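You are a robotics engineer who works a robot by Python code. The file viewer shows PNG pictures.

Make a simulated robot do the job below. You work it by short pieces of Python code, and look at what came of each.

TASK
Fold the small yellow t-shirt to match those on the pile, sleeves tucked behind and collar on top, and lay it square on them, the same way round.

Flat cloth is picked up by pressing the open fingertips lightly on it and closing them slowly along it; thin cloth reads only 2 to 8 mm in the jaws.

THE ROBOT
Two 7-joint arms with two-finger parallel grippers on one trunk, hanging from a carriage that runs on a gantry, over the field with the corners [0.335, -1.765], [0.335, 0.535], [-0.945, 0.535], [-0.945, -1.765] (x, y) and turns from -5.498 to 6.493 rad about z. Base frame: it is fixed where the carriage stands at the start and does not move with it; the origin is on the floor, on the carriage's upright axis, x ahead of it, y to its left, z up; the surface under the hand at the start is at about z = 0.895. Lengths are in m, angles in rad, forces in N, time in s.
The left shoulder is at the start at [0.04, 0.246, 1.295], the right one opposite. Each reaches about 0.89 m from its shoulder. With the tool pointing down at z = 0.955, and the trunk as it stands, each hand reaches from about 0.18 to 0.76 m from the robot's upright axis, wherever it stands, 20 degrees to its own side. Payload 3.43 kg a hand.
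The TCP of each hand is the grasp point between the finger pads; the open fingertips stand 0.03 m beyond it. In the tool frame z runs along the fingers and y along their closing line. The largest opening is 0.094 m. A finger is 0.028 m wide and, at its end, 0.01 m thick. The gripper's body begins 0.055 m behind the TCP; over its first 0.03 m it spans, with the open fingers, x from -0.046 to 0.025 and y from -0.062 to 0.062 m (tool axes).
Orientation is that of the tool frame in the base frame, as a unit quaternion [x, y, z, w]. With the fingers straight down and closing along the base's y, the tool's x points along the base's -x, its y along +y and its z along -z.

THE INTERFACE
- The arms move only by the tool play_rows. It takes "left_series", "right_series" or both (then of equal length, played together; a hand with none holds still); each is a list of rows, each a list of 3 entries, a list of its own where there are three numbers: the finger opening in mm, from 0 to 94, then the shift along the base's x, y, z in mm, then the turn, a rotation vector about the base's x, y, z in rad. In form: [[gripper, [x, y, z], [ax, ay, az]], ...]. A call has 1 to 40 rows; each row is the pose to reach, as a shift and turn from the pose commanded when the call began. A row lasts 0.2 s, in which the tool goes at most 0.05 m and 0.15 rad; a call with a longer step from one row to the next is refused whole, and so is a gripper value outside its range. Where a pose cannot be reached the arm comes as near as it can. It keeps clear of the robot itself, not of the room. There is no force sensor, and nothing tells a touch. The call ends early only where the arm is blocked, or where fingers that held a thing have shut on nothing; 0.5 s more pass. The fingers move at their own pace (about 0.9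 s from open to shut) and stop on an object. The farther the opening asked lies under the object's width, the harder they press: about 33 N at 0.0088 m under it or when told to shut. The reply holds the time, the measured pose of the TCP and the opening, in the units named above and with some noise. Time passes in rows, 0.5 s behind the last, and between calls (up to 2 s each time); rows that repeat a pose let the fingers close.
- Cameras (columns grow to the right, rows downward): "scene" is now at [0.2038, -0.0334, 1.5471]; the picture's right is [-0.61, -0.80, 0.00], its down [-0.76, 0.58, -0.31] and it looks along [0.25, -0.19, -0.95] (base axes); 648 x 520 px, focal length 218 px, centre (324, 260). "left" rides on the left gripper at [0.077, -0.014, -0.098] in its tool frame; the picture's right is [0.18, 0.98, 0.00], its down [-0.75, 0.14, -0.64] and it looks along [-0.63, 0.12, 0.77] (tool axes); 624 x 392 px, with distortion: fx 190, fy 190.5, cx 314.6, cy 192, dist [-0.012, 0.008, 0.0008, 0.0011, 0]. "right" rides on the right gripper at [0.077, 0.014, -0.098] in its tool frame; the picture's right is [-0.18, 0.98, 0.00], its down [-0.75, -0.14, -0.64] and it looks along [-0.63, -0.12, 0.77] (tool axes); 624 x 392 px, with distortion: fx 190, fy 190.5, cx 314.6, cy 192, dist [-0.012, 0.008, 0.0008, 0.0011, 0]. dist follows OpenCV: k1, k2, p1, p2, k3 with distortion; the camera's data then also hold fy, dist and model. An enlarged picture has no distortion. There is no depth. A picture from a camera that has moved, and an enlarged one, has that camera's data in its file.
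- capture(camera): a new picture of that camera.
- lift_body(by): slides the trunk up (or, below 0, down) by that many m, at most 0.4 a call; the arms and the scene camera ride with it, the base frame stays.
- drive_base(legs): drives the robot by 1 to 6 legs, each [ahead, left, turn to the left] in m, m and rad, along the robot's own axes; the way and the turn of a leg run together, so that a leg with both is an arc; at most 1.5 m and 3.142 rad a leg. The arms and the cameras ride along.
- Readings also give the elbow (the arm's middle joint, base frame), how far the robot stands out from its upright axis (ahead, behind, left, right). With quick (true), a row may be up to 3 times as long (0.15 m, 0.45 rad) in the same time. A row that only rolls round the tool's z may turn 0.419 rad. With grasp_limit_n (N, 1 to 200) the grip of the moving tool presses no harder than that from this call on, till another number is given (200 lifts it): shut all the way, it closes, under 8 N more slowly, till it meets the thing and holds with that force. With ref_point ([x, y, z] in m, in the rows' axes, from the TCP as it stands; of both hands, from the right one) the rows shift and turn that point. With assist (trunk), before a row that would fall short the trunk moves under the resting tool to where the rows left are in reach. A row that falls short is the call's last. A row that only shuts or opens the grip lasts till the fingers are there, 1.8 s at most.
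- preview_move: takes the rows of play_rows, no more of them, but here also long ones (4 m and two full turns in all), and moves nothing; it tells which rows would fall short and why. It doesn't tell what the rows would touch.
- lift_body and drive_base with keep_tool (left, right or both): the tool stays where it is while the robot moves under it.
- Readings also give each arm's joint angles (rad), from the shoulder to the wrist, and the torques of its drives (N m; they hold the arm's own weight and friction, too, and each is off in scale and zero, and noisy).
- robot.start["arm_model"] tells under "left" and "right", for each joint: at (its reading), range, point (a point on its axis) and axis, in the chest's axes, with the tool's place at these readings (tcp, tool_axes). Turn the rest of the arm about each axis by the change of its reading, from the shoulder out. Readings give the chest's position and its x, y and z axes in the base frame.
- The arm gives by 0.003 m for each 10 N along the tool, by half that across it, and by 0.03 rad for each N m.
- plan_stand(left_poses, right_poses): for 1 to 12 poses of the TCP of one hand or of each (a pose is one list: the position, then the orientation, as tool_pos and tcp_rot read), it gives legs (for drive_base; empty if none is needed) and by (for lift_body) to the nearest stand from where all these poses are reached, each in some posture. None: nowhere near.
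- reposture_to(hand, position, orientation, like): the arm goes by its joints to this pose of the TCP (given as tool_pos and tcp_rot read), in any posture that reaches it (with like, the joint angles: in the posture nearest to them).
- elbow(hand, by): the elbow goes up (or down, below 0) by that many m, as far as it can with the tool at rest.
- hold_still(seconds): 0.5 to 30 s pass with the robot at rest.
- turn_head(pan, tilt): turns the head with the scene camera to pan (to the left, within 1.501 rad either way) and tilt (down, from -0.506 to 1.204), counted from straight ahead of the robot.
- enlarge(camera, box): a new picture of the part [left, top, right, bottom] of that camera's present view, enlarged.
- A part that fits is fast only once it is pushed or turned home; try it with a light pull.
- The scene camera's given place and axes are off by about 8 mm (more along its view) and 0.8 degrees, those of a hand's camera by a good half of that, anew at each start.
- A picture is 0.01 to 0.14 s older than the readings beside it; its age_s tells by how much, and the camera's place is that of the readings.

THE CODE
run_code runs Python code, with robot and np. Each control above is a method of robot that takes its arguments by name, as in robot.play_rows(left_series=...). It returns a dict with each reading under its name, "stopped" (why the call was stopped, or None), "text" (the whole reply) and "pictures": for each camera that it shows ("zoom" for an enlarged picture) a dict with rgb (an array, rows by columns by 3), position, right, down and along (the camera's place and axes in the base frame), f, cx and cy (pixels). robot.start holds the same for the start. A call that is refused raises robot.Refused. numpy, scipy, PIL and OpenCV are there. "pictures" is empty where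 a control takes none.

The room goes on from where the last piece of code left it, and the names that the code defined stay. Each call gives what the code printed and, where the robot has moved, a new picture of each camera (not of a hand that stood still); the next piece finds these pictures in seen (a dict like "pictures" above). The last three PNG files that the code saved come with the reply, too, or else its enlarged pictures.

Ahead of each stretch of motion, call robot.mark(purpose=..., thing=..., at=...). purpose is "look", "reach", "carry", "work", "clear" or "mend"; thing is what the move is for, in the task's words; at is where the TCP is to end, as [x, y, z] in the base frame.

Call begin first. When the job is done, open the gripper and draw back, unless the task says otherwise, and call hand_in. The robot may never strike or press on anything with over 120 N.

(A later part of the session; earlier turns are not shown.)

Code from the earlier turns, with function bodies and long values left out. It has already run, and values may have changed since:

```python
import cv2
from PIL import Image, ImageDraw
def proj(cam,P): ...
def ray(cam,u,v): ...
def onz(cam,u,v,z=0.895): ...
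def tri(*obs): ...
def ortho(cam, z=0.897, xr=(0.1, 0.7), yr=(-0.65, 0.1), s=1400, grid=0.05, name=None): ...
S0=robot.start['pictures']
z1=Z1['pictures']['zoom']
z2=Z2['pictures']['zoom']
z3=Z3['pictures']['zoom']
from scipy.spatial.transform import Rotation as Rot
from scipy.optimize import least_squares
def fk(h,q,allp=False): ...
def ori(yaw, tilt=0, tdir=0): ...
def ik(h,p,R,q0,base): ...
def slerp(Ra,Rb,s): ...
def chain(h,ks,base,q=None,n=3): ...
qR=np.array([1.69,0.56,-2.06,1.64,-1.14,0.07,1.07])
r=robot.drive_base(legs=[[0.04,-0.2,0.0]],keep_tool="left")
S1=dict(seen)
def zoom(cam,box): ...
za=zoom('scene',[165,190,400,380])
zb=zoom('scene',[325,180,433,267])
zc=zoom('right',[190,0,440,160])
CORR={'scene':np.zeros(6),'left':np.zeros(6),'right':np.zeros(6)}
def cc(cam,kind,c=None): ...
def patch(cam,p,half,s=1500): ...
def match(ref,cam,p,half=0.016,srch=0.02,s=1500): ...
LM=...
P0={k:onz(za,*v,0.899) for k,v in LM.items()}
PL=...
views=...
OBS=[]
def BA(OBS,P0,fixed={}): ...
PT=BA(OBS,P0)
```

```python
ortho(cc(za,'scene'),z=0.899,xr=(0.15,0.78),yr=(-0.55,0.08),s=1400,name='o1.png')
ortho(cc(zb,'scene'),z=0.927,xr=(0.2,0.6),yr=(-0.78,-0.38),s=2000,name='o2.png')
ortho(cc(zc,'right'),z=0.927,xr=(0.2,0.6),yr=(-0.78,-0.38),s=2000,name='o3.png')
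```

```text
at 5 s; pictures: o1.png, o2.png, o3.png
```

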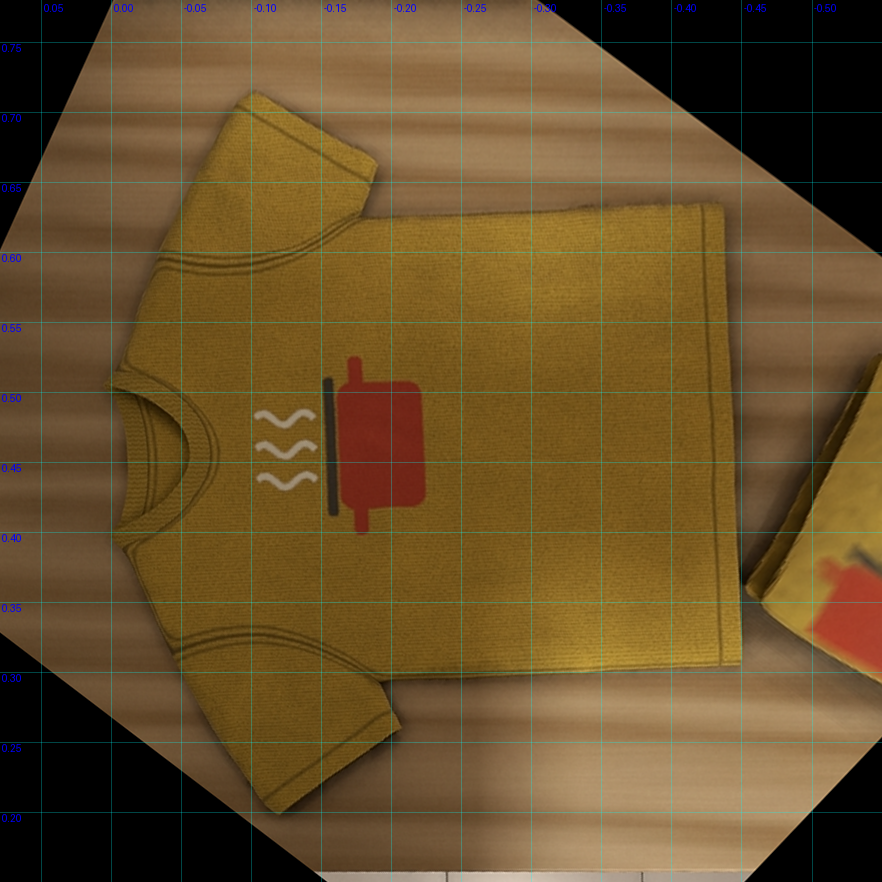

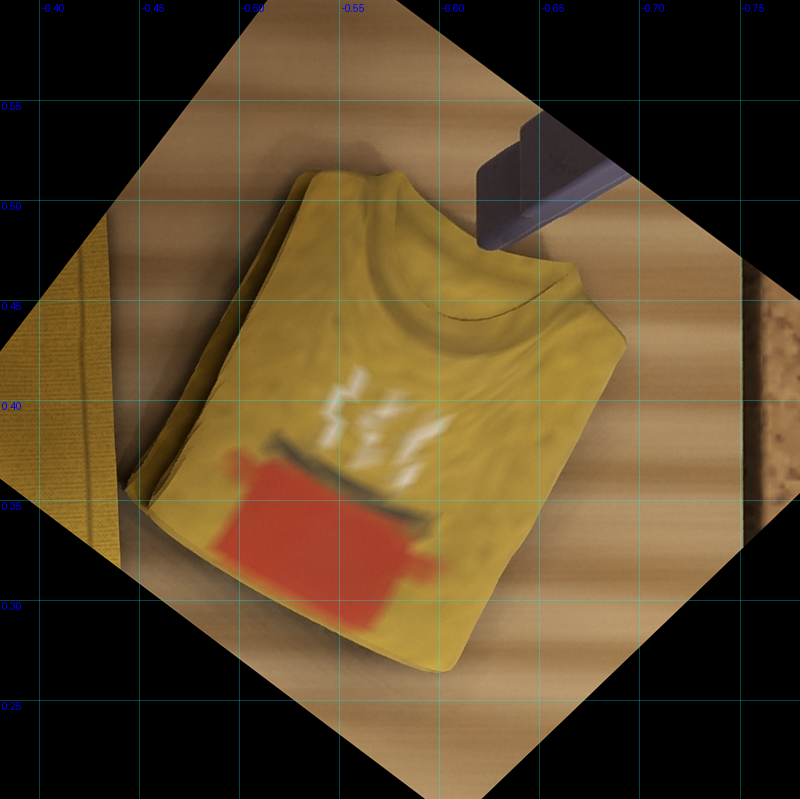

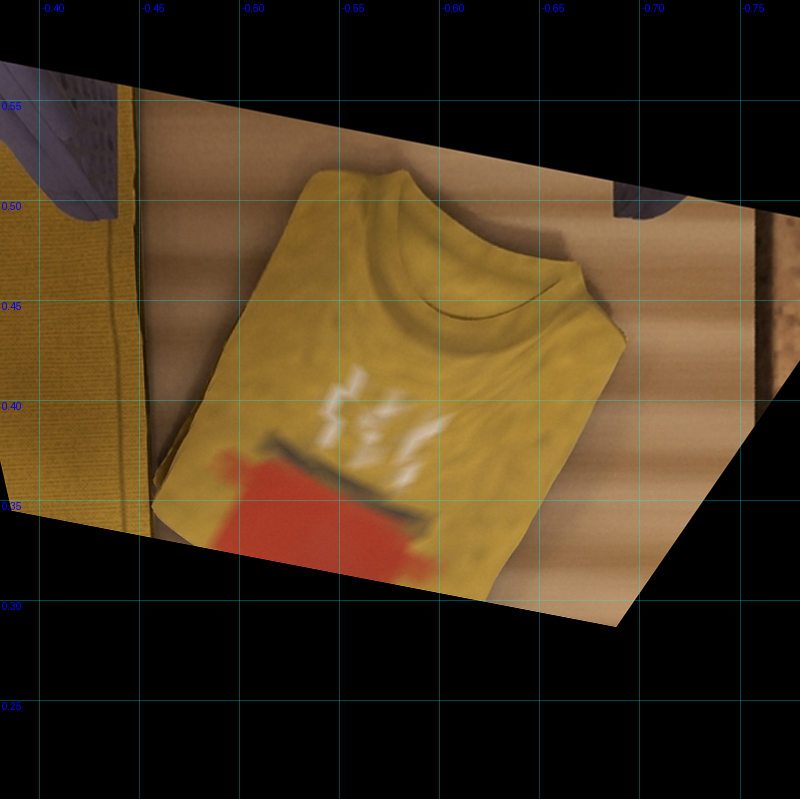

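```python
O=np.array([0.4535,0.0013]);ANG=1.9
tv=np.array([np.sin(np.radians(ANG)),-np.cos(np.radians(ANG))]);nv=np.array([np.cos(np.radians(ANG)),np.sin(np.radians(ANG))])
def sh(s,n,z): return np.r_[O+s*tv+n*nv,z]
BASE=(0.04,-0.2,1.295,0)
qa=np.array(r['right_joint angles']);qb,e,mg=ik('right',sh(0.423,0.086,1.02),ori(90+ANG),qR,BASE);print(np.round(qb,2),e,mg)
for s in np.linspace(0,1,9):
    p,R,pts=fk('right',qa+(qb-qa)*s,True);print(np.round(p+BASE[:3],3),np.round(R[:,2],2),np.round(pts[3]+BASE[:3],2))
# alternative: straight rows in the present posture
def rows_for(cur,way):
    p0,Ra=cur;return [[float(g),[float(x) for x in (np.array(p)-p0)*1000],[float(x) for x in (R*Ra.inv()).as_rotvec()]] for g,p,R in way]
def seg(a,b,n,ease=False):
    out=[]
    for s in np.arange(1,n+1)/n:
        if ease: s=0.5*s+0.5*(0.5-0.5*np.cos(np.pi*s))
        out.append((a[0]+(b[0]-a[0])*s,np.array(a[1])+(np.array(b[1])-np.array(a[1]))*s,slerp(a[2],b[2],s)))
    return out
curR=(np.array(r['right_tool_pos']),Rot.from_quat(r['right_tcp_rot']))
w=seg((94,*curR),(46,sh(0.423,0.086,0.925),ori(90+ANG)),14)
print(robot.preview_move(right_series=rows_for(curR,w))['text'])
```

```text
[ 1.93  0.59 -2.14  1.71 -1.18  0.25  1.05] 0.0013421896082100226 0.28899341273849366
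[ 0.413 -0.555  1.158] [ 0.  0. -1.] [ 0.17 -0.71  1.49]
[ 0.41  -0.611  1.146] [ 0.08  0.15 -0.98] [ 0.11 -0.75  1.44]
[ 0.412 -0.625  1.108] [ 0.14  0.32 -0.94] [ 0.09 -0.78  1.38]
[ 0.427 -0.595  1.063] [ 0.14  0.48 -0.87] [ 0.1  -0.79  1.31]
[ 0.45  -0.532  1.028] [ 0.08  0.58 -0.81] [ 0.15 -0.78  1.26]
[ 0.472 -0.461  1.008] [-0.02  0.6  -0.8 ] [ 0.22 -0.75  1.24]
[ 0.489 -0.405  0.998] [-0.1   0.51 -0.86] [ 0.29 -0.71  1.26]
[ 0.512 -0.388  0.997] [-0.11  0.3  -0.95] [ 0.34 -0.67  1.31]
[ 0.553 -0.419  1.02 ] [ 0.  0. -1.] [ 0.36 -0.61  1.38]
right hand would fall short: row 12, 13, 14 (row 12: joint 1, 2 at its end (1 is at the shoulder); short by 0.008 m and 0.035 rad; another posture of the arm reaches the last pose; with assist the robot looks for a place from which the rows are in reach)
at 5 s; pictures: scene
```

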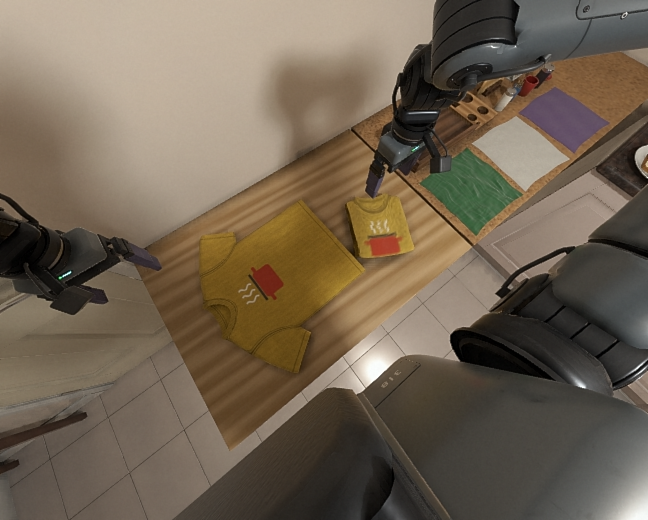

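```python
pR=sh(0.423,0.086,1.04)
robot.mark(purpose="reach",thing="small yellow t-shirt, hem",at=pR.tolist())
r=robot.reposture_to(hand="right",position=pR.tolist(),orientation=ori(90+ANG).as_quat().tolist(),like=qb.tolist())
print(r['text'])
```

```text
clock: 9.7
left_tool_pos: [0.5342, 0.0002, 1.1744]
left_tcp_rot: [-0.002, 1.0, 0.0, 0.001]
left_width: 0.094
left_joint angles: [2.204, 0.576, -2.023, 1.752, -1.398, 0.496, 2.672]
left_joint torques: [20.16, -1.82, 10.71, -6.0, -0.06, -0.02, 0.45]
left_elbow: [0.328, 0.208, 1.461]
right_tool_pos: [0.5537, -0.4189, 1.0401]
right_tcp_rot: [0.719, -0.695, 0.001, -0.002]
right_width: 0.094
right_joint angles: [1.936, 0.62, -2.072, 1.714, -1.246, 0.25, 1.031]
right_joint torques: [19.58, -1.97, 9.12, -2.17, -0.08, 0.03, 0.14]
right_elbow: [0.359, -0.619, 1.384]
trunk travel left (down, up): [-0.528, 0.253]
robot x, y, heading: [0.0365, -0.2024, -0.001]
stands out: [0.58, 0.09, 0.49, 0.5]
chest position: [0.0401, -0.1999, 1.2943]
chest axes: [[1.0, 0.0031, -0.0001], [-0.0031, 1.0, 0.0], [0.0001, 0.0, 1.0]]
head pan, tilt: [-0.651, 1.253]
at 10 s; pictures: scene, right
```

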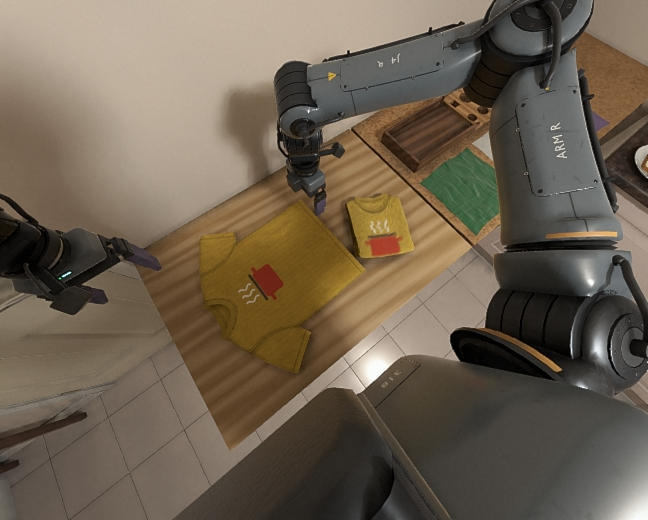

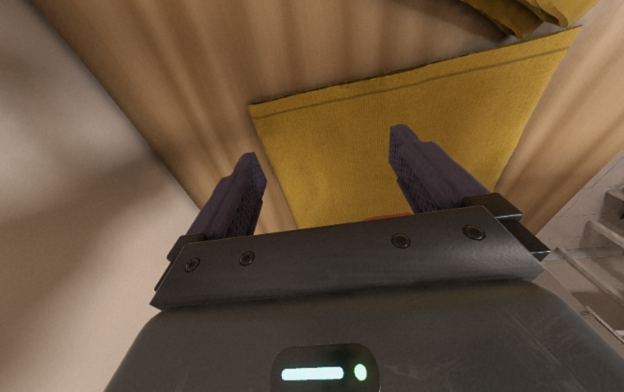

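```python
CMD={h:(94.0,np.array(r[h+'_tool_pos']),Rot.from_quat(r[h+'_tcp_rot'])) for h in('left','right')}
CMD['right']=(94.0,pR,ori(90+ANG))
def show(r):
    for h in('left','right'):
        p=np.array(r[h+'_tool_pos']);R=Rot.from_quat(r[h+'_tcp_rot'])
        print(h,p,'err mm',np.round((p-CMD[h][1])*1000,1),'rot',np.round((R*CMD[h][2].inv()).as_rotvec(),3),'w',r[h+'_width'],'q',r[h+'_joint angles'],'tq',r[h+'_joint torques'])
    print('stopped',r['stopped'],'clock',r['clock'],'chest',r['chest position'])
def play(L=None,R=None,preview=False,**kw):
    a={}
    if L is not None:a['left_series']=rows_for(CMD['left'][1:],L)
    if R is not None:a['right_series']=rows_for(CMD['right'][1:],R)
    if preview:
        t=robot.preview_move(**a)['text'];print(t);return t
    global r
    r=robot.play_rows(**a,**kw)
    if L is not None:CMD['left']=L[-1]
    if R is not None:CMD['right']=R[-1]
    show(r)
    if r['stopped']:print(r['text'])
    return r
OL=ori(-90+ANG);OR=ori(90+ANG)
L=seg(CMD['left'],(46,sh(0.043,0.086,0.94),OL),14,True);R=seg(CMD['right'],(46,sh(0.423,0.086,0.94),OR),14,True)
play(L,R,preview=True)
robot.mark(purpose="reach",thing="small yellow t-shirt, far fold line",at=R[-1][1].tolist())
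play(L,R)
```

```text
every row is in reach
left [ 0.5408 -0.0392  0.9397] err mm [-0.1 -0.4 -0.3] rot [-0.     0.003  0.001] w 0.0451 q [1.819, 0.408, -2.236, 1.665, -0.991, 0.18, 1.264] tq [22.68, -1.12, 9.88, -3.82, -0.15, -0.01, 0.5]
right [ 0.5534 -0.4186  0.9396] err mm [-0.1  0.  -0.4] rot [-0.     0.003 -0.002] w 0.0451 q [1.74, 0.581, -2.119, 1.628, -1.11, 0.117, 1.005] tq [19.59, -1.69, 8.14, -1.36, 0.07, -0.04, 0.09]
stopped None clock 13.1 chest [0.0401, -0.2, 1.2945]
at 13 s; pictures: scene, right, left
```

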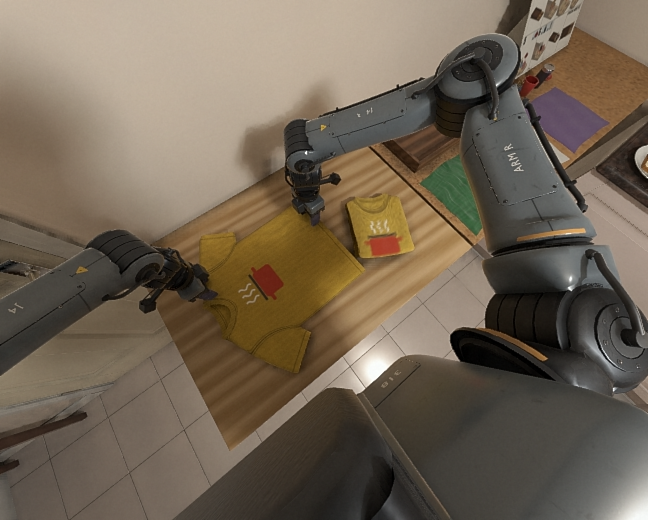

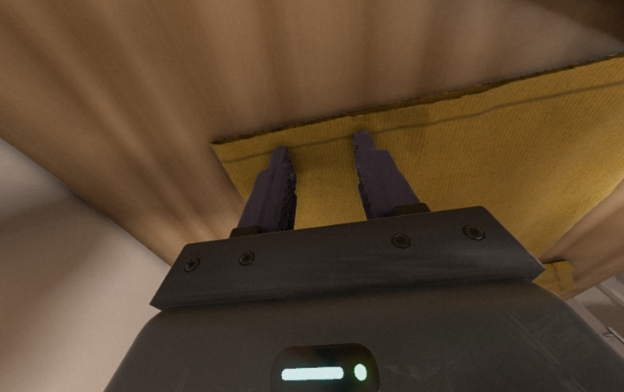

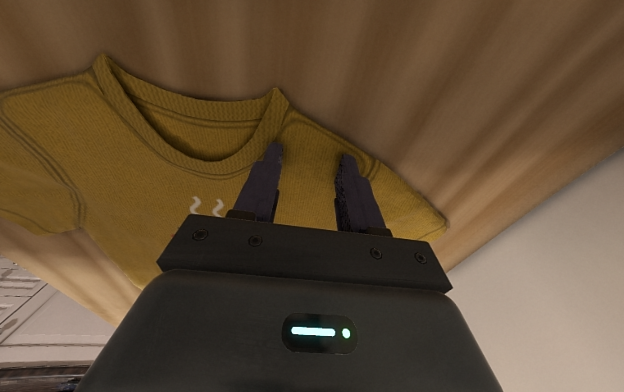

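```python
S2=dict(seen)
zr=zoom('right',[200,80,400,205]);zl=zoom('left',[230,70,430,195])
for k,p in P0.items():
    if k in PL: continue
    l=[]
    for i,(kind,cam) in enumerate([('right',S2['right']),('left',S2['left']),('left',zl),('right',zr)]):
        m=match(za,cam,p,half=0.012)
        if m is not None: l.append((i,round(m[1],2),np.round(m[0],0),np.round(proj(cc(cam,kind),PT[k]),0) if k in PT else None))
    if l:print(k,l)
```

```text
slFt [(1, 0.76, array([449., 231.]), array([448., 229.]))]
colF [(1, 0.76, array([275.,  90.]), array([273.,  92.]))]
st3 [(1, 0.98, array([195., 199.]), array([194., 200.]))]
at 13 s; pictures: 024_zoom.png, 025_zoom.png
```

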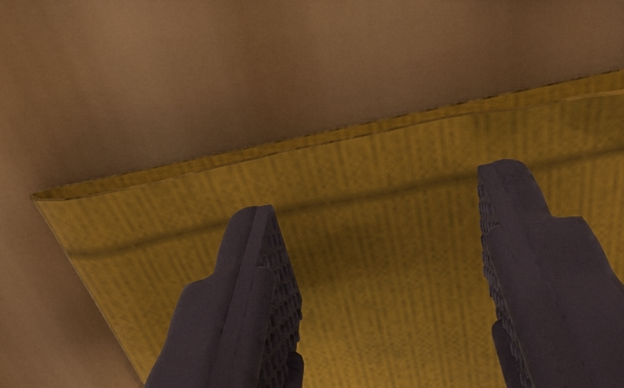

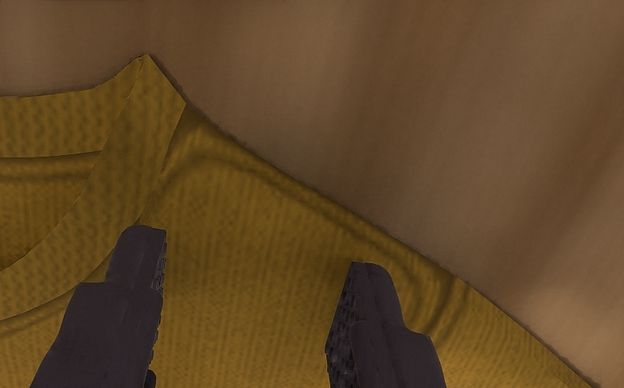

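```python
def insh(p): d=np.array(p[:2])-O;return np.round([d@tv,d@nv],4)
c=cc(zr,'right');print(insh(onz(c,380,132,0.901)),insh(onz(c,380,120,0.896)),insh(onz(c,33,197,0.898)))
c=cc(zl,'left');print(insh(onz(c,148,55,0.898)),insh(onz(c,455,274,0.898)))
print('tips px',proj(cc(zr,'right'),[pp for pp in (sh(0.423+0.011,0.086+0.0228,0.9096),sh(0.423+0.011,0.086-0.0228,0.9096))]))
L=seg(CMD['left'],(46,sh(0.043,0.086,0.9255),OL),4);R=seg(CMD['right'],(46,sh(0.423,0.086,0.9255),OR),4)
robot.mark(purpose="reach",thing="small yellow t-shirt, far fold line",at=R[-1][1].tolist())
play(L,R)
zr=zoom('right',[200,80,400,205]);zl=zoom('left',[230,70,430,195])
```

```text
[0.4452 0.0791] [0.446  0.0788] [0.445  0.1641]
[-0.006   0.0561] [0.0324 0.1414]
tips px [[260.68754186 219.65953021]
 [462.09932078 182.39205145]]
left [ 0.5416 -0.0387  0.9272] err mm [0.7 0.1 1.7] rot [-0.     0.003  0.001] w 0.0451 q [1.791, 0.403, -2.241, 1.644, -0.977, 0.166, 1.255] tq [20.28, -1.01, 8.86, -3.83, 0.26, -0.35, 0.35]
right [ 0.5537 -0.4183  0.9276] err mm [0.2 0.3 2.1] rot [-0.     0.003 -0.002] w 0.0451 q [1.714, 0.576, -2.122, 1.611, -1.094, 0.103, 0.998] tq [17.77, -1.36, 7.05, -1.98, 0.44, -0.45, 0.06]
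stopped None clock 14.1 chest [0.0403, -0.2, 1.2948]
at 14 s; pictures: scene, right, left, 027_zoom.png, 028_zoom.png
```

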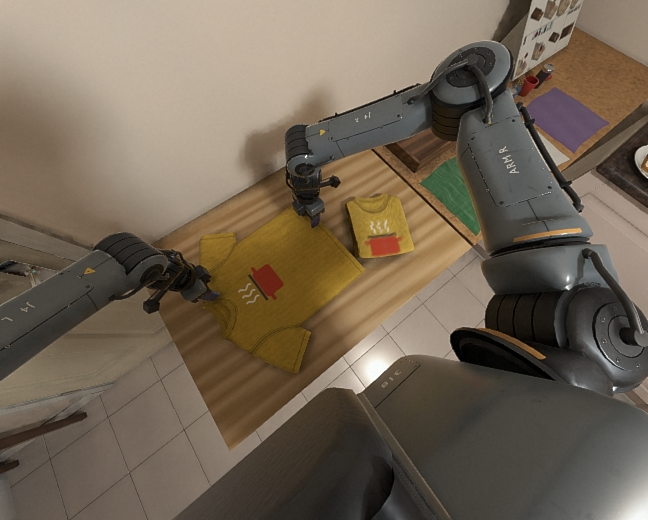

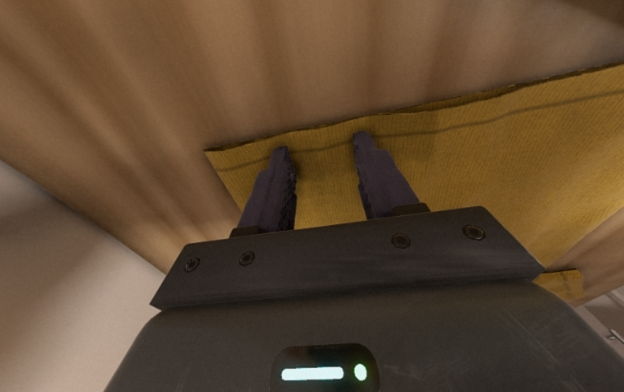

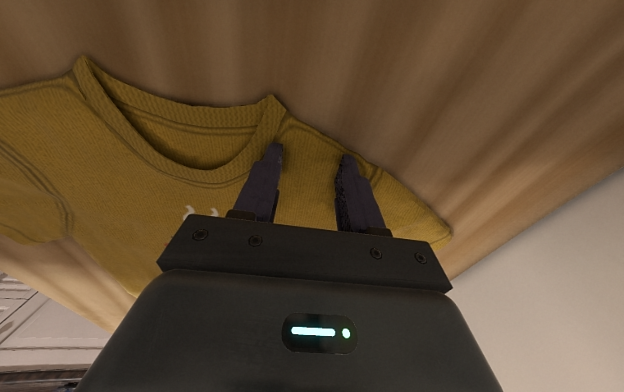

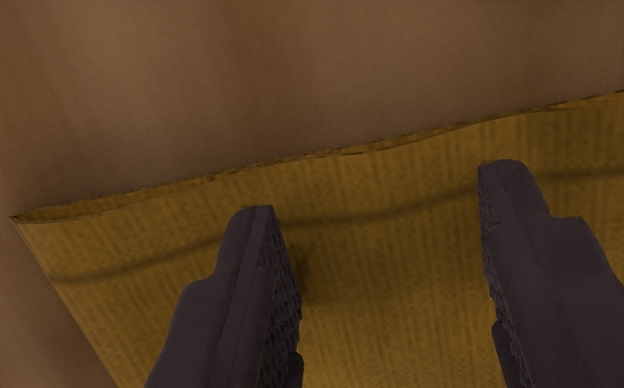

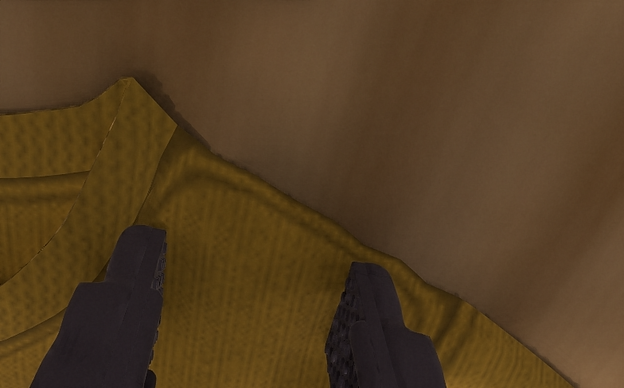

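```python
gs=[41,36,31,26,21,16,11,6,0,0]
robot.mark(purpose="work",thing="small yellow t-shirt, pinch far fold line",at=CMD['right'][1].tolist())
play([(g,*CMD['left'][1:]) for g in gs],[(g,*CMD['right'][1:]) for g in gs])
zr=zoom('right',[220,80,420,205]);zl=zoom('left',[210,70,410,195])
```

```text
left [ 0.5425 -0.0396  0.9274] err mm [ 1.6 -0.8  1.9] rot [ 0.004 -0.001  0.001] w 0.0041 q [1.792, 0.4, -2.239, 1.648, -0.981, 0.159, 1.257] tq [20.51, -0.89, 8.77, -2.84, 0.1, 0.02, 0.46]
right [ 0.5546 -0.4181  0.928 ] err mm [1.1 0.5 2.5] rot [-0.001 -0.007 -0.003] w 0.0037 q [1.731, 0.571, -2.145, 1.621, -1.077, 0.105, 1.012] tq [17.28, -0.93, 6.59, -0.85, 0.08, -0.05, 0.12]
stopped None clock 18.4 chest [0.0407, -0.1999, 1.2937]
at 19 s; pictures: scene, right, left, 031_zoom.png, 032_zoom.png
```

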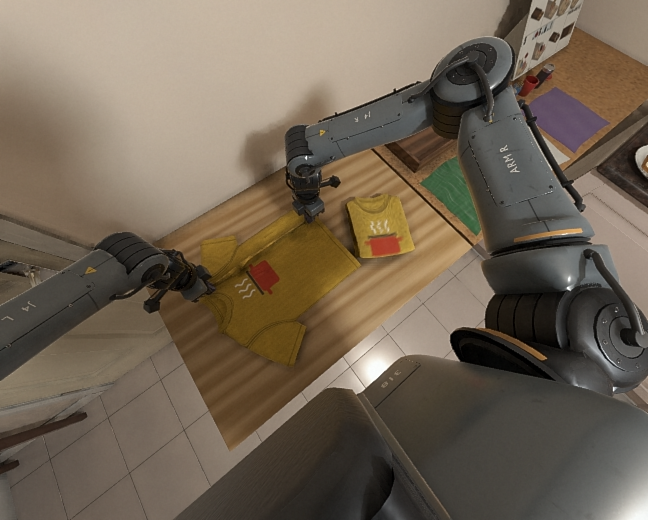

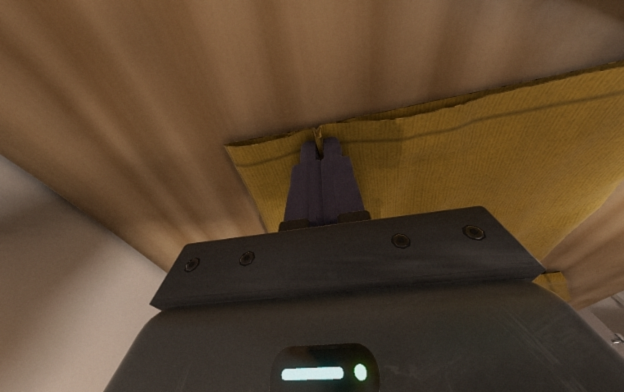

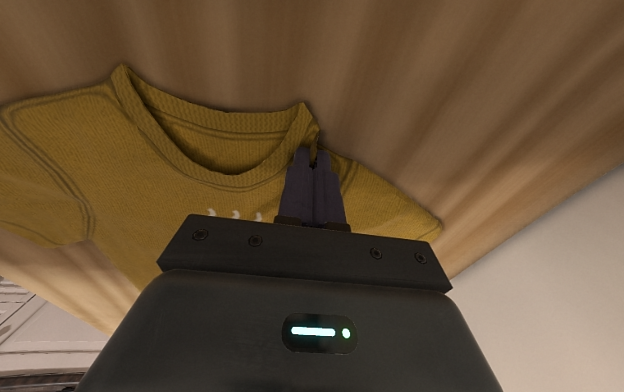

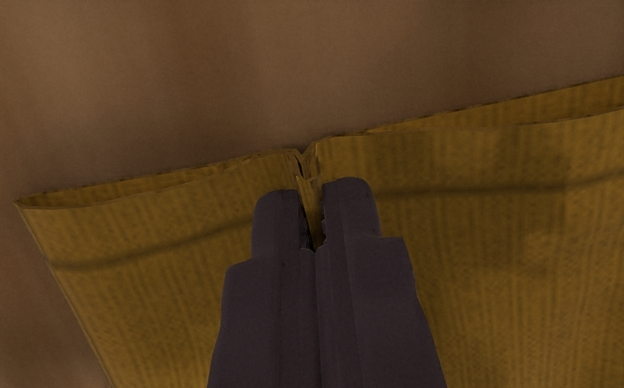

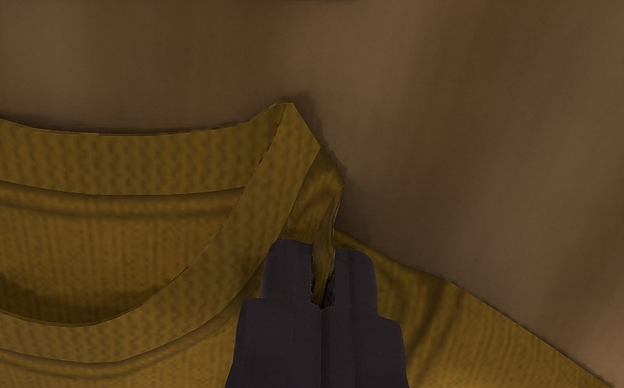

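```python
ZT=0.895
def tipw(g,p,R): return (g,np.array(p)-0.03*R.apply([0,0,1]),R)   # pose from fingertip point
def side_rows(path,sL=0.043,sR=0.423):
    # path: (g, n, h, tilt(+ = wrist to far side), ds)
    L=[];R=[]
    for g,n,h,t,ds in path:
        L.append(tipw(g,sh(sL+ds,n,ZT+h),ori(-90+ANG,t,ANG)));R.append(tipw(g,sh(sR+ds,n,ZT+h),ori(90+ANG,t,ANG)))
    return L,R
ss=[0.04,0.12,0.24,0.38,0.52,0.66,0.79,0.9,0.97,1.0]
up=[(0,0.086-0.155*s**1.15,0.001+0.174*s,0,-0.006*s) for s in ss]
dn=[(0,-0.069+0.158*s,0.175-0.165*s,25*s,-0.006) for s in np.linspace(0.1,1,10)]
play(*side_rows(up+dn),preview=True)
L,R=side_rows(up)
robot.mark(purpose="work",thing="small yellow t-shirt, tuck far sleeve behind",at=R[-1][1].tolist())
play(L,R)
```

```text
every row is in reach
left [ 0.3852 -0.0375  1.0997] err mm [-0.6  0.5 -0.3] rot [0.003 0.    0.001] w 0.0037 q [2.206, 0.653, -2.019, 2.351, -1.197, 0.323, 1.676] tq [15.83, -1.92, 9.26, -4.64, -0.24, 0.06, 0.45]
right [ 0.3976 -0.4177  1.0996] err mm [-0.8  0.1 -0.4] rot [-0.001 -0.004 -0.002] w 0.0037 q [2.239, 0.827, -2.089, 2.349, -1.264, 0.304, 1.424] tq [13.32, -3.94, 7.71, -2.68, -0.17, -0.01, 0.07]
stopped None clock 23.1 chest [0.04, -0.1999, 1.2941]
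at 23 s; pictures: scene, right, left
```

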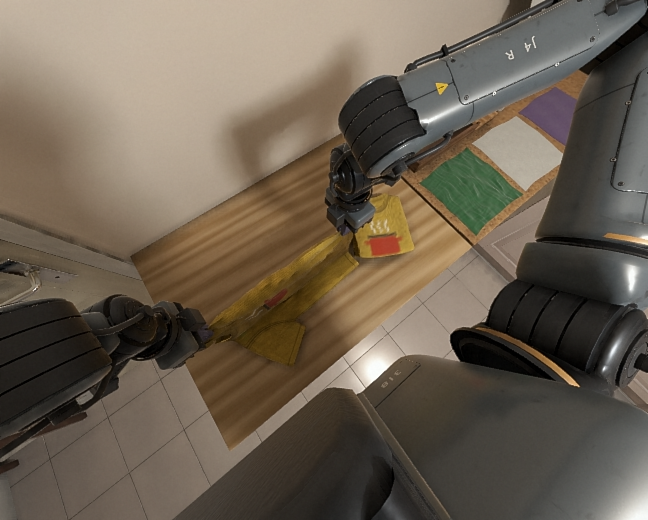

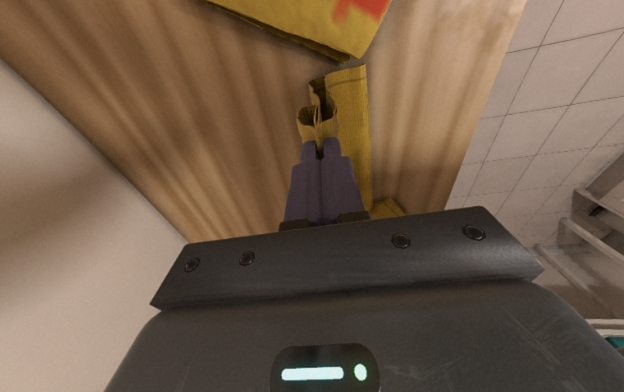

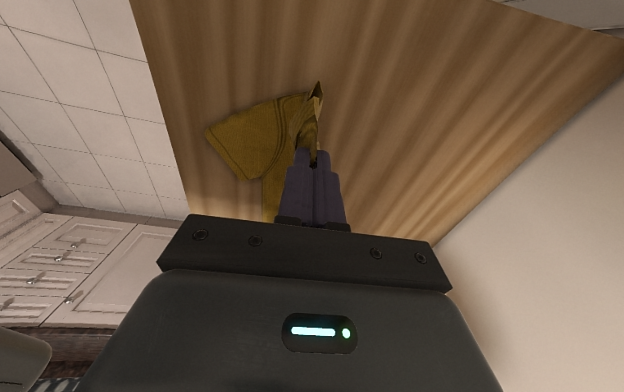

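```python
zr=zoom('right',[240,50,400,160]);zl=zoom('left',[200,65,400,200]);zs=zoom('scene',[195,215,385,375])
```

```text
at 24 s; pictures: 037_zoom.png, 038_zoom.png, 039_zoom.png
```

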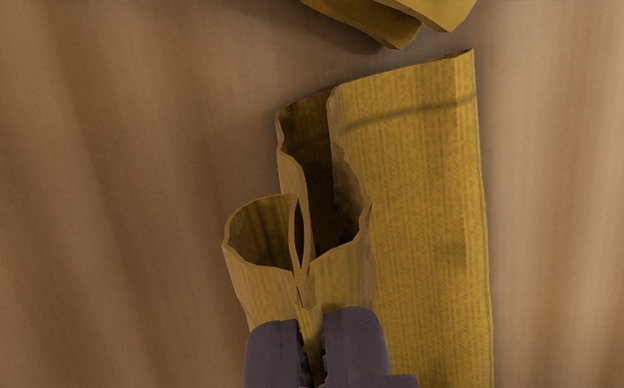

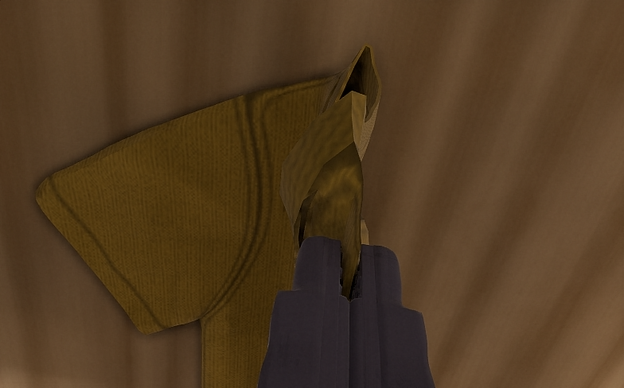

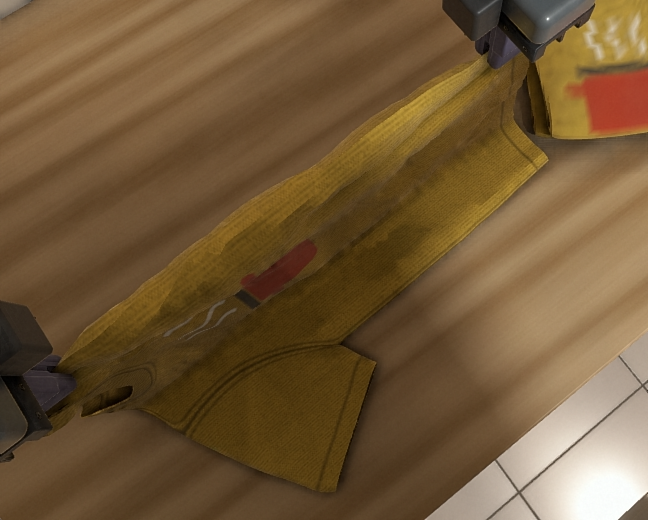

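```python
pts=[(-0.065,0.165),(-0.055,0.150),(-0.040,0.133),(-0.022,0.115),(-0.003,0.097),(0.016,0.079),(0.034,0.062),(0.051,0.046),(0.066,0.032),(0.078,0.021),(0.086,0.014),(0.090,0.011)]
dn=[(0,n,h,30*(i+1)/12,-0.006) for i,(n,h) in enumerate(pts)]
L,R=side_rows(dn)
t=play(L,R,preview=True)
if 'every row' in t:
    robot.mark(purpose="work",thing="small yellow t-shirt, tuck far sleeve behind",at=R[-1][1].tolist())
    play(L,R)
    zr=zoom('right',[220,60,460,210]);zl=zoom('left',[140,50,400,210]);zs=zoom('scene',[185,195,385,375])
```

```text
every row is in reach
left [ 0.5595 -0.0323  0.932 ] err mm [-0.2 -0.1  0. ] rot [ 0.005 -0.001  0.001] w 0.0037 q [1.667, 0.026, -2.524, 0.929, -1.201, 1.037, 0.822] tq [25.98, 0.03, 5.39, -6.51, -0.66, 0.29, 0.47]
right [ 0.5721 -0.4121  0.932 ] err mm [-0.2 -0.1  0. ] rot [ 0.001 -0.004 -0.003] w 0.0037 q [1.574, 0.023, -2.529, 0.693, -1.454, 1.021, 0.436] tq [23.54, -0.42, 1.86, -4.75, -0.75, 0.25, 0.12]
stopped None clock 27.4 chest [0.0401, -0.1999, 1.2983]
at 27 s; pictures: scene, right, left, 042_zoom.png, 043_zoom.png, 044_zoom.png
```

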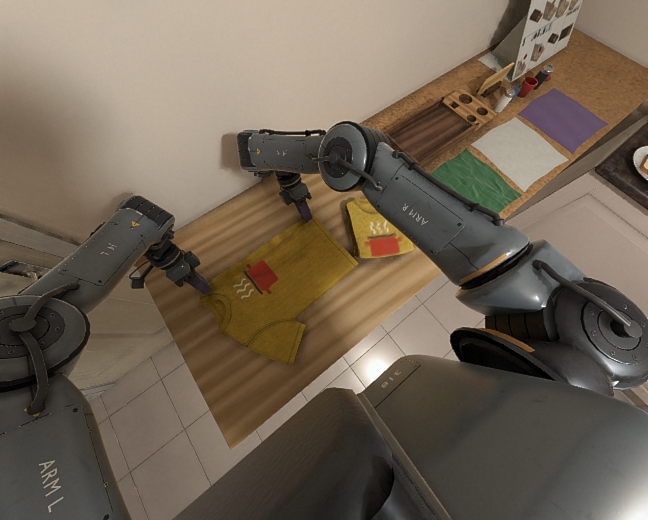

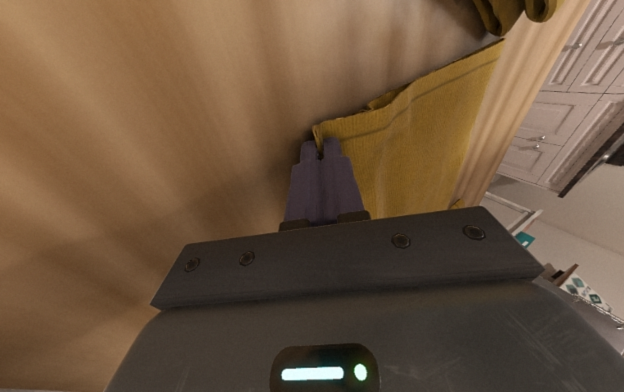

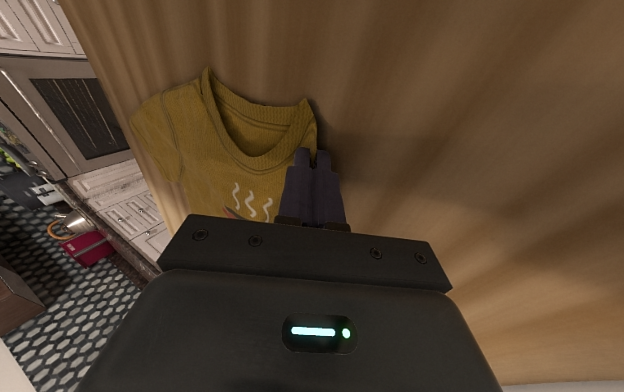

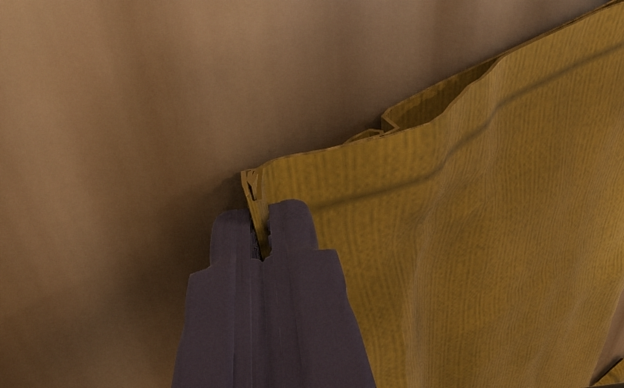

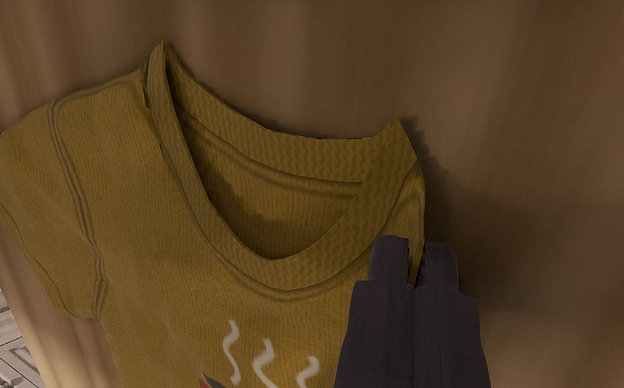

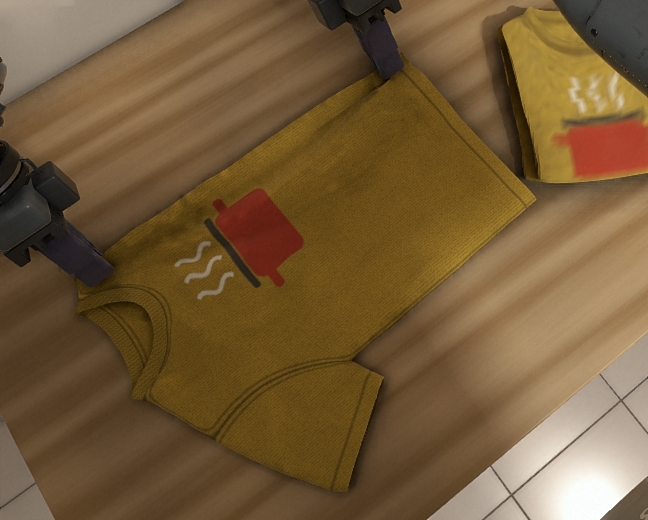

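```python
rel=[(16,0.090,0.0115,30,-0.006),(18,0.091,0.012,29,-0.006),(18,0.094,0.014,27,-0.006),(18,0.102,0.022,23,-0.006),(18,0.108,0.036,18,-0.006),(22,0.104,0.055,13,-0.006)]
go=[(30,0.080,0.072,9,-0.006),(38,0.045,0.080,5,-0.006),(46,0.008,0.078,2,-0.006),(46,-0.027,0.068,0,-0.006),(46,-0.052,0.055,0,-0.006),(46,-0.063,0.045,0,-0.006)]
L,R=side_rows(rel+go)
t=play(L,R,preview=True)
if 'every row' in t:
    robot.mark(purpose="clear",thing="small yellow t-shirt, far crease",at=R[5][1].tolist())
    play(L[:6],R[:6])
    robot.mark(purpose="reach",thing="small yellow t-shirt, near fold line",at=R[-1][1].tolist())
    play(L[6:],R[6:])
    zs=zoom('scene',[185,195,385,375]);zr=zoom('right',[140,40,440,230])
    ortho(cc(zs,'scene'),z=0.903,xr=(0.15,0.7),yr=(-0.55,0.08),s=1400,name='o1.png')
    Image.fromarray(zr['rgb']).save('o2.png')
```

```text
every row is in reach
left [ 0.5654 -0.0323  0.9796] err mm [-0.  -0.3  0.4] rot [ 0.004  0.003 -0.001] w 0.0218 q [1.838, 0.297, -2.251, 1.374, -1.143, 0.564, 1.065] tq [24.56, 0.09, 9.1, -5.31, -0.22, 0.22, 0.44]
right [ 0.5783 -0.4122  0.9798] err mm [ 0.3 -0.4  0.6] rot [-0.003  0.001 -0.   ] w 0.0215 q [1.798, 0.375, -2.201, 1.304, -1.253, 0.517, 0.848] tq [21.7, -0.77, 7.67, -2.06, -0.2, 0.04, 0.16]
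stopped None clock 29.5 chest [0.0402, -0.2, 1.2953]
left [ 0.3918 -0.0382  0.9698] err mm [ 0.  -0.4 -0.2] rot [0.003 0.    0.001] w 0.0459 q [1.902, 0.572, -2.18, 2.239, -1.072, -0.033, 1.606] tq [18.03, -0.95, 9.63, -1.73, -0.05, 0.07, 0.4]
right [ 0.4043 -0.4178  0.9705] err mm [-0.1 -0.2  0.5] rot [ 0.001  0.001 -0.002] w 0.0462 q [1.864, 0.794, -2.143, 2.231, -1.159, -0.051, 1.339] tq [14.77, -2.16, 7.54, 0.16, 0.08, -0.11, 0.1]
stopped None clock 31.2 chest [0.0402, -0.2, 1.295]
at 31 s; pictures: scene, right, left, o1.png, o2.png
```

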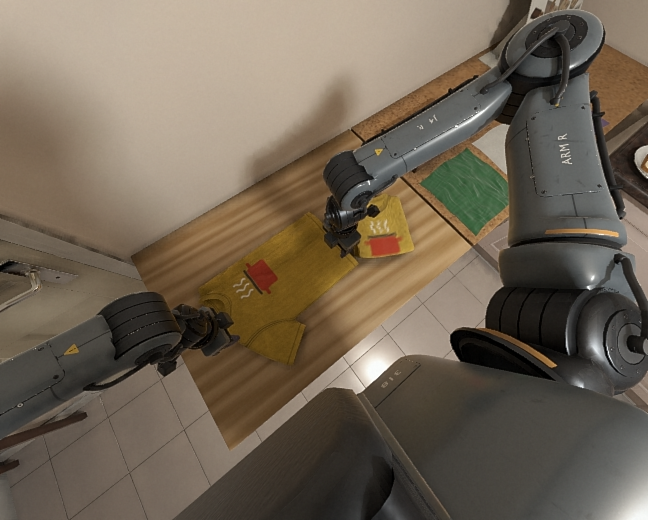

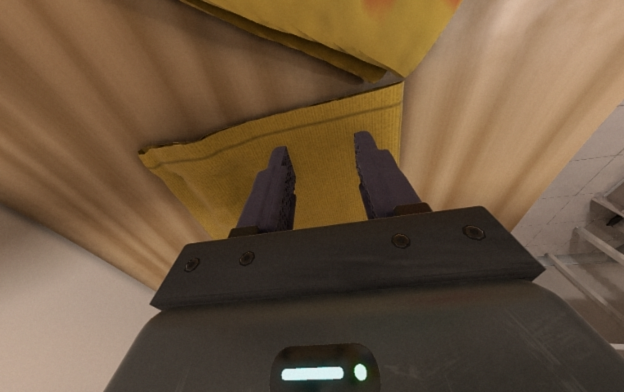

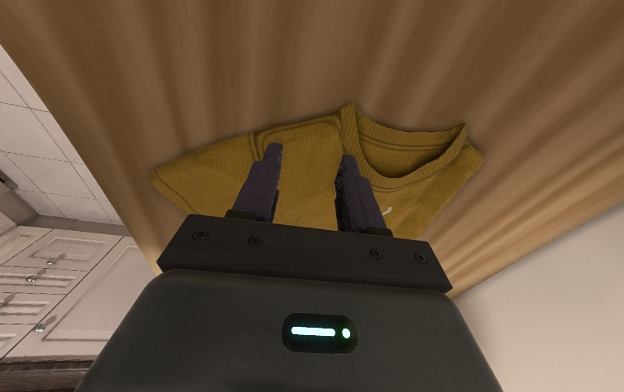

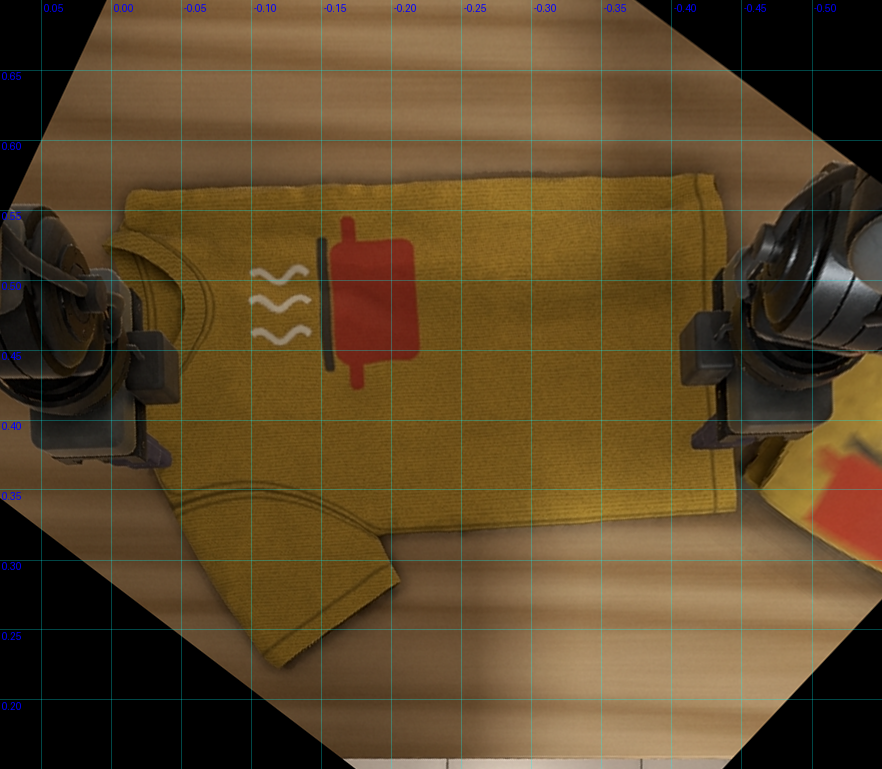

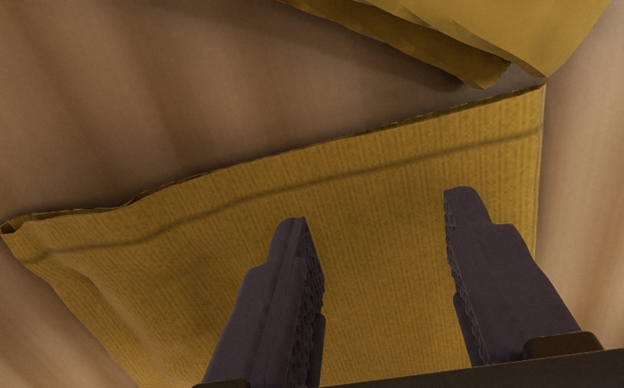

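```python
n0=-0.064;ds=-0.004
desc=[(46,n0,h,0,ds) for h in (0.03,0.015,0.006,0.0005,0.0005)]
L,R=side_rows(desc)
robot.mark(purpose="reach",thing="small yellow t-shirt, near fold line",at=R[-1][1].tolist())
play(L,R)
gs=[41,36,31,26,21,16,11,6,0,0]
prev=[46]+gs[:-1]
cl=[(g,n0+(46-max((g+pg)/2,4))/2000,0.0005,0,ds) for g,pg in zip(gs,prev)]
L,R=side_rows(cl)
robot.mark(purpose="work",thing="small yellow t-shirt, pinch near fold line",at=R[-1][1].tolist())
play(L,R)
zr=zoom('right',[220,80,420,205]);zl=zoom('left',[210,70,410,195]);zs=zoom('scene',[185,195,385,375])
```

```text
left [ 0.3912 -0.0397  0.9273] err mm [0.4 0.1 1.8] rot [ 0.001 -0.001  0.001] w 0.0455 q [1.766, 0.567, -2.169, 2.178, -1.072, -0.133, 1.559] tq [16.28, -1.26, 8.37, -1.07, 0.12, -0.33, 0.48]
right [ 0.4039 -0.4195  0.9275] err mm [0.5 0.1 2. ] rot [ 0.001  0.001 -0.002] w 0.0462 q [1.784, 0.766, -2.201, 2.173, -1.084, -0.131, 1.297] tq [13.24, -0.89, 5.85, 0.19, 0.35, -0.37, 0.12]
stopped None clock 32.4 chest [0.0401, -0.2, 1.2926]
left [ 0.4127 -0.0394  0.9274] err mm [ 0.9 -0.3  1.9] rot [0.003 0.    0.001] w 0.0037 q [1.766, 0.56, -2.161, 2.11, -1.073, -0.096, 1.508] tq [16.59, -1.14, 8.2, -1.65, 0.05, -0.2, 0.4]
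right [ 0.4242 -0.419   0.9277] err mm [-0.2 -0.1  2.2] rot [0.003 0.    0.001] w 0.0078 q [1.78, 0.75, -2.187, 2.108, -1.082, -0.098, 1.255] tq [14.51, -1.33, 6.05, -0.02, 0.19, -0.44, 0.13]
stopped None clock 35.0 chest [0.0403, -0.2, 1.2924]
at 35 s; pictures: scene, right, left, 054_zoom.png, 055_zoom.png, 056_zoom.png
```

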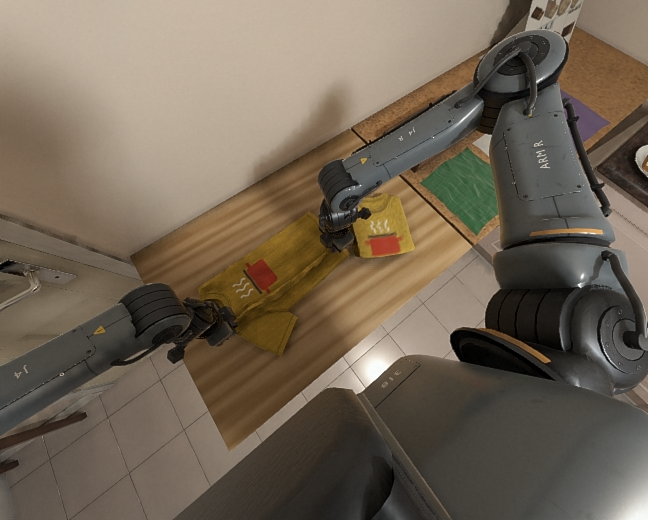

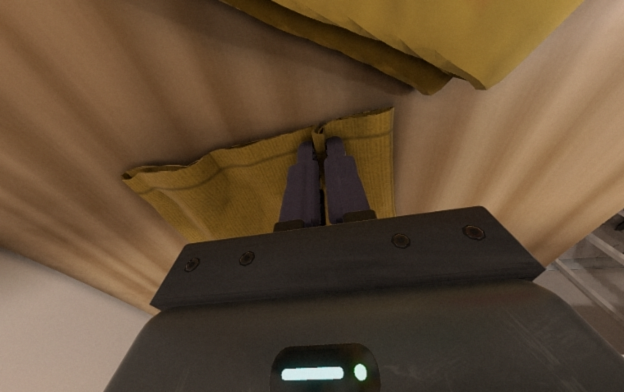

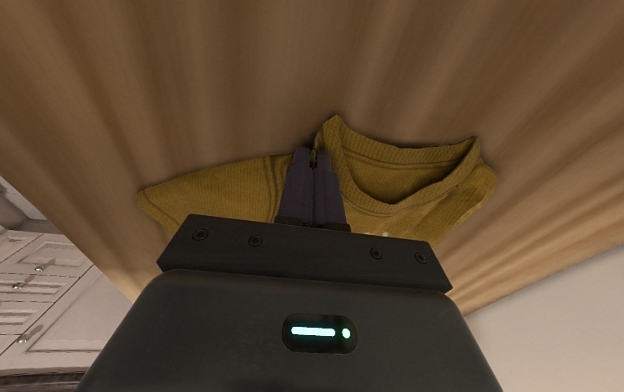

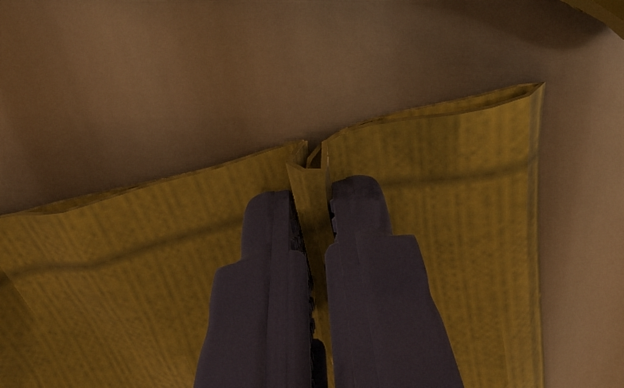

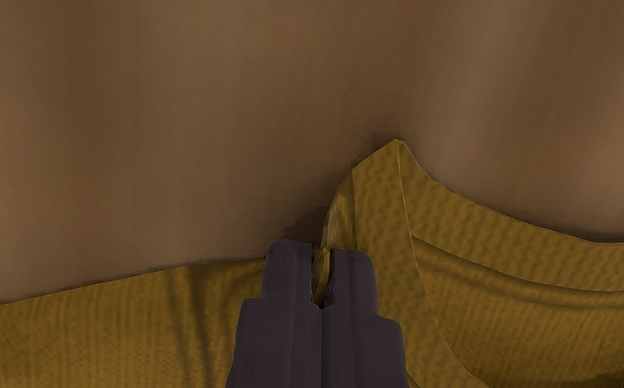

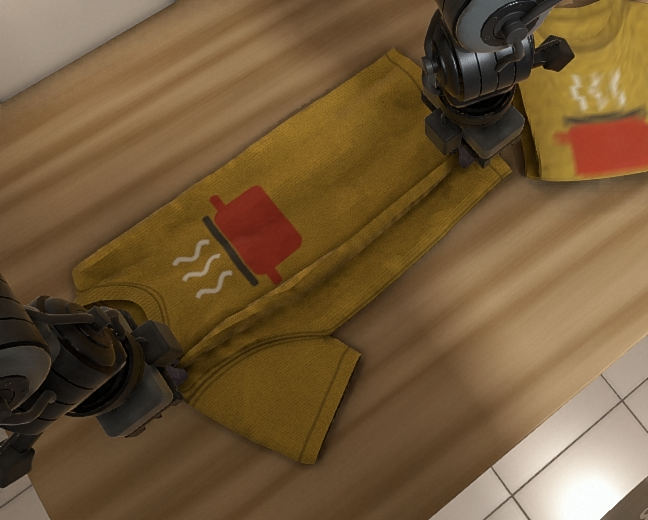

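```python
up=[(0,-0.043+0.146*s**1.25,0.001+0.169*s,0,ds) for s in ss]
L,R=side_rows(up)
t=play(L,R,preview=True)
if 'every row' in t:
    robot.mark(purpose="work",thing="small yellow t-shirt, tuck near sleeve behind",at=R[-1][1].tolist())
    play(L,R)
    zr=zoom('right',[240,50,400,160]);zl=zoom('left',[240,65,400,180]);zs=zoom('scene',[165,165,365,335])
```

```text
every row is in reach
left [ 0.558  -0.034   1.0954] err mm [0.3 0.3 0.4] rot [-0.001 -0.004  0.001] w 0.0037 q [2.033, 0.475, -2.049, 1.674, -1.274, 0.377, 1.187] tq [21.63, -1.55, 10.73, -5.4, -0.08, 0.03, 0.43]
right [ 0.5706 -0.4139  1.0953] err mm [0.3 0.2 0.3] rot [0.003 0.    0.001] w 0.0037 q [2.075, 0.55, -2.138, 1.649, -1.25, 0.403, 1.011] tq [19.58, -1.38, 8.69, -3.53, 0.01, -0.09, 0.13]
stopped None clock 37.5 chest [0.04, -0.1998, 1.2952]
at 38 s; pictures: scene, right, left, 060_zoom.png, 061_zoom.png, 062_zoom.png
```

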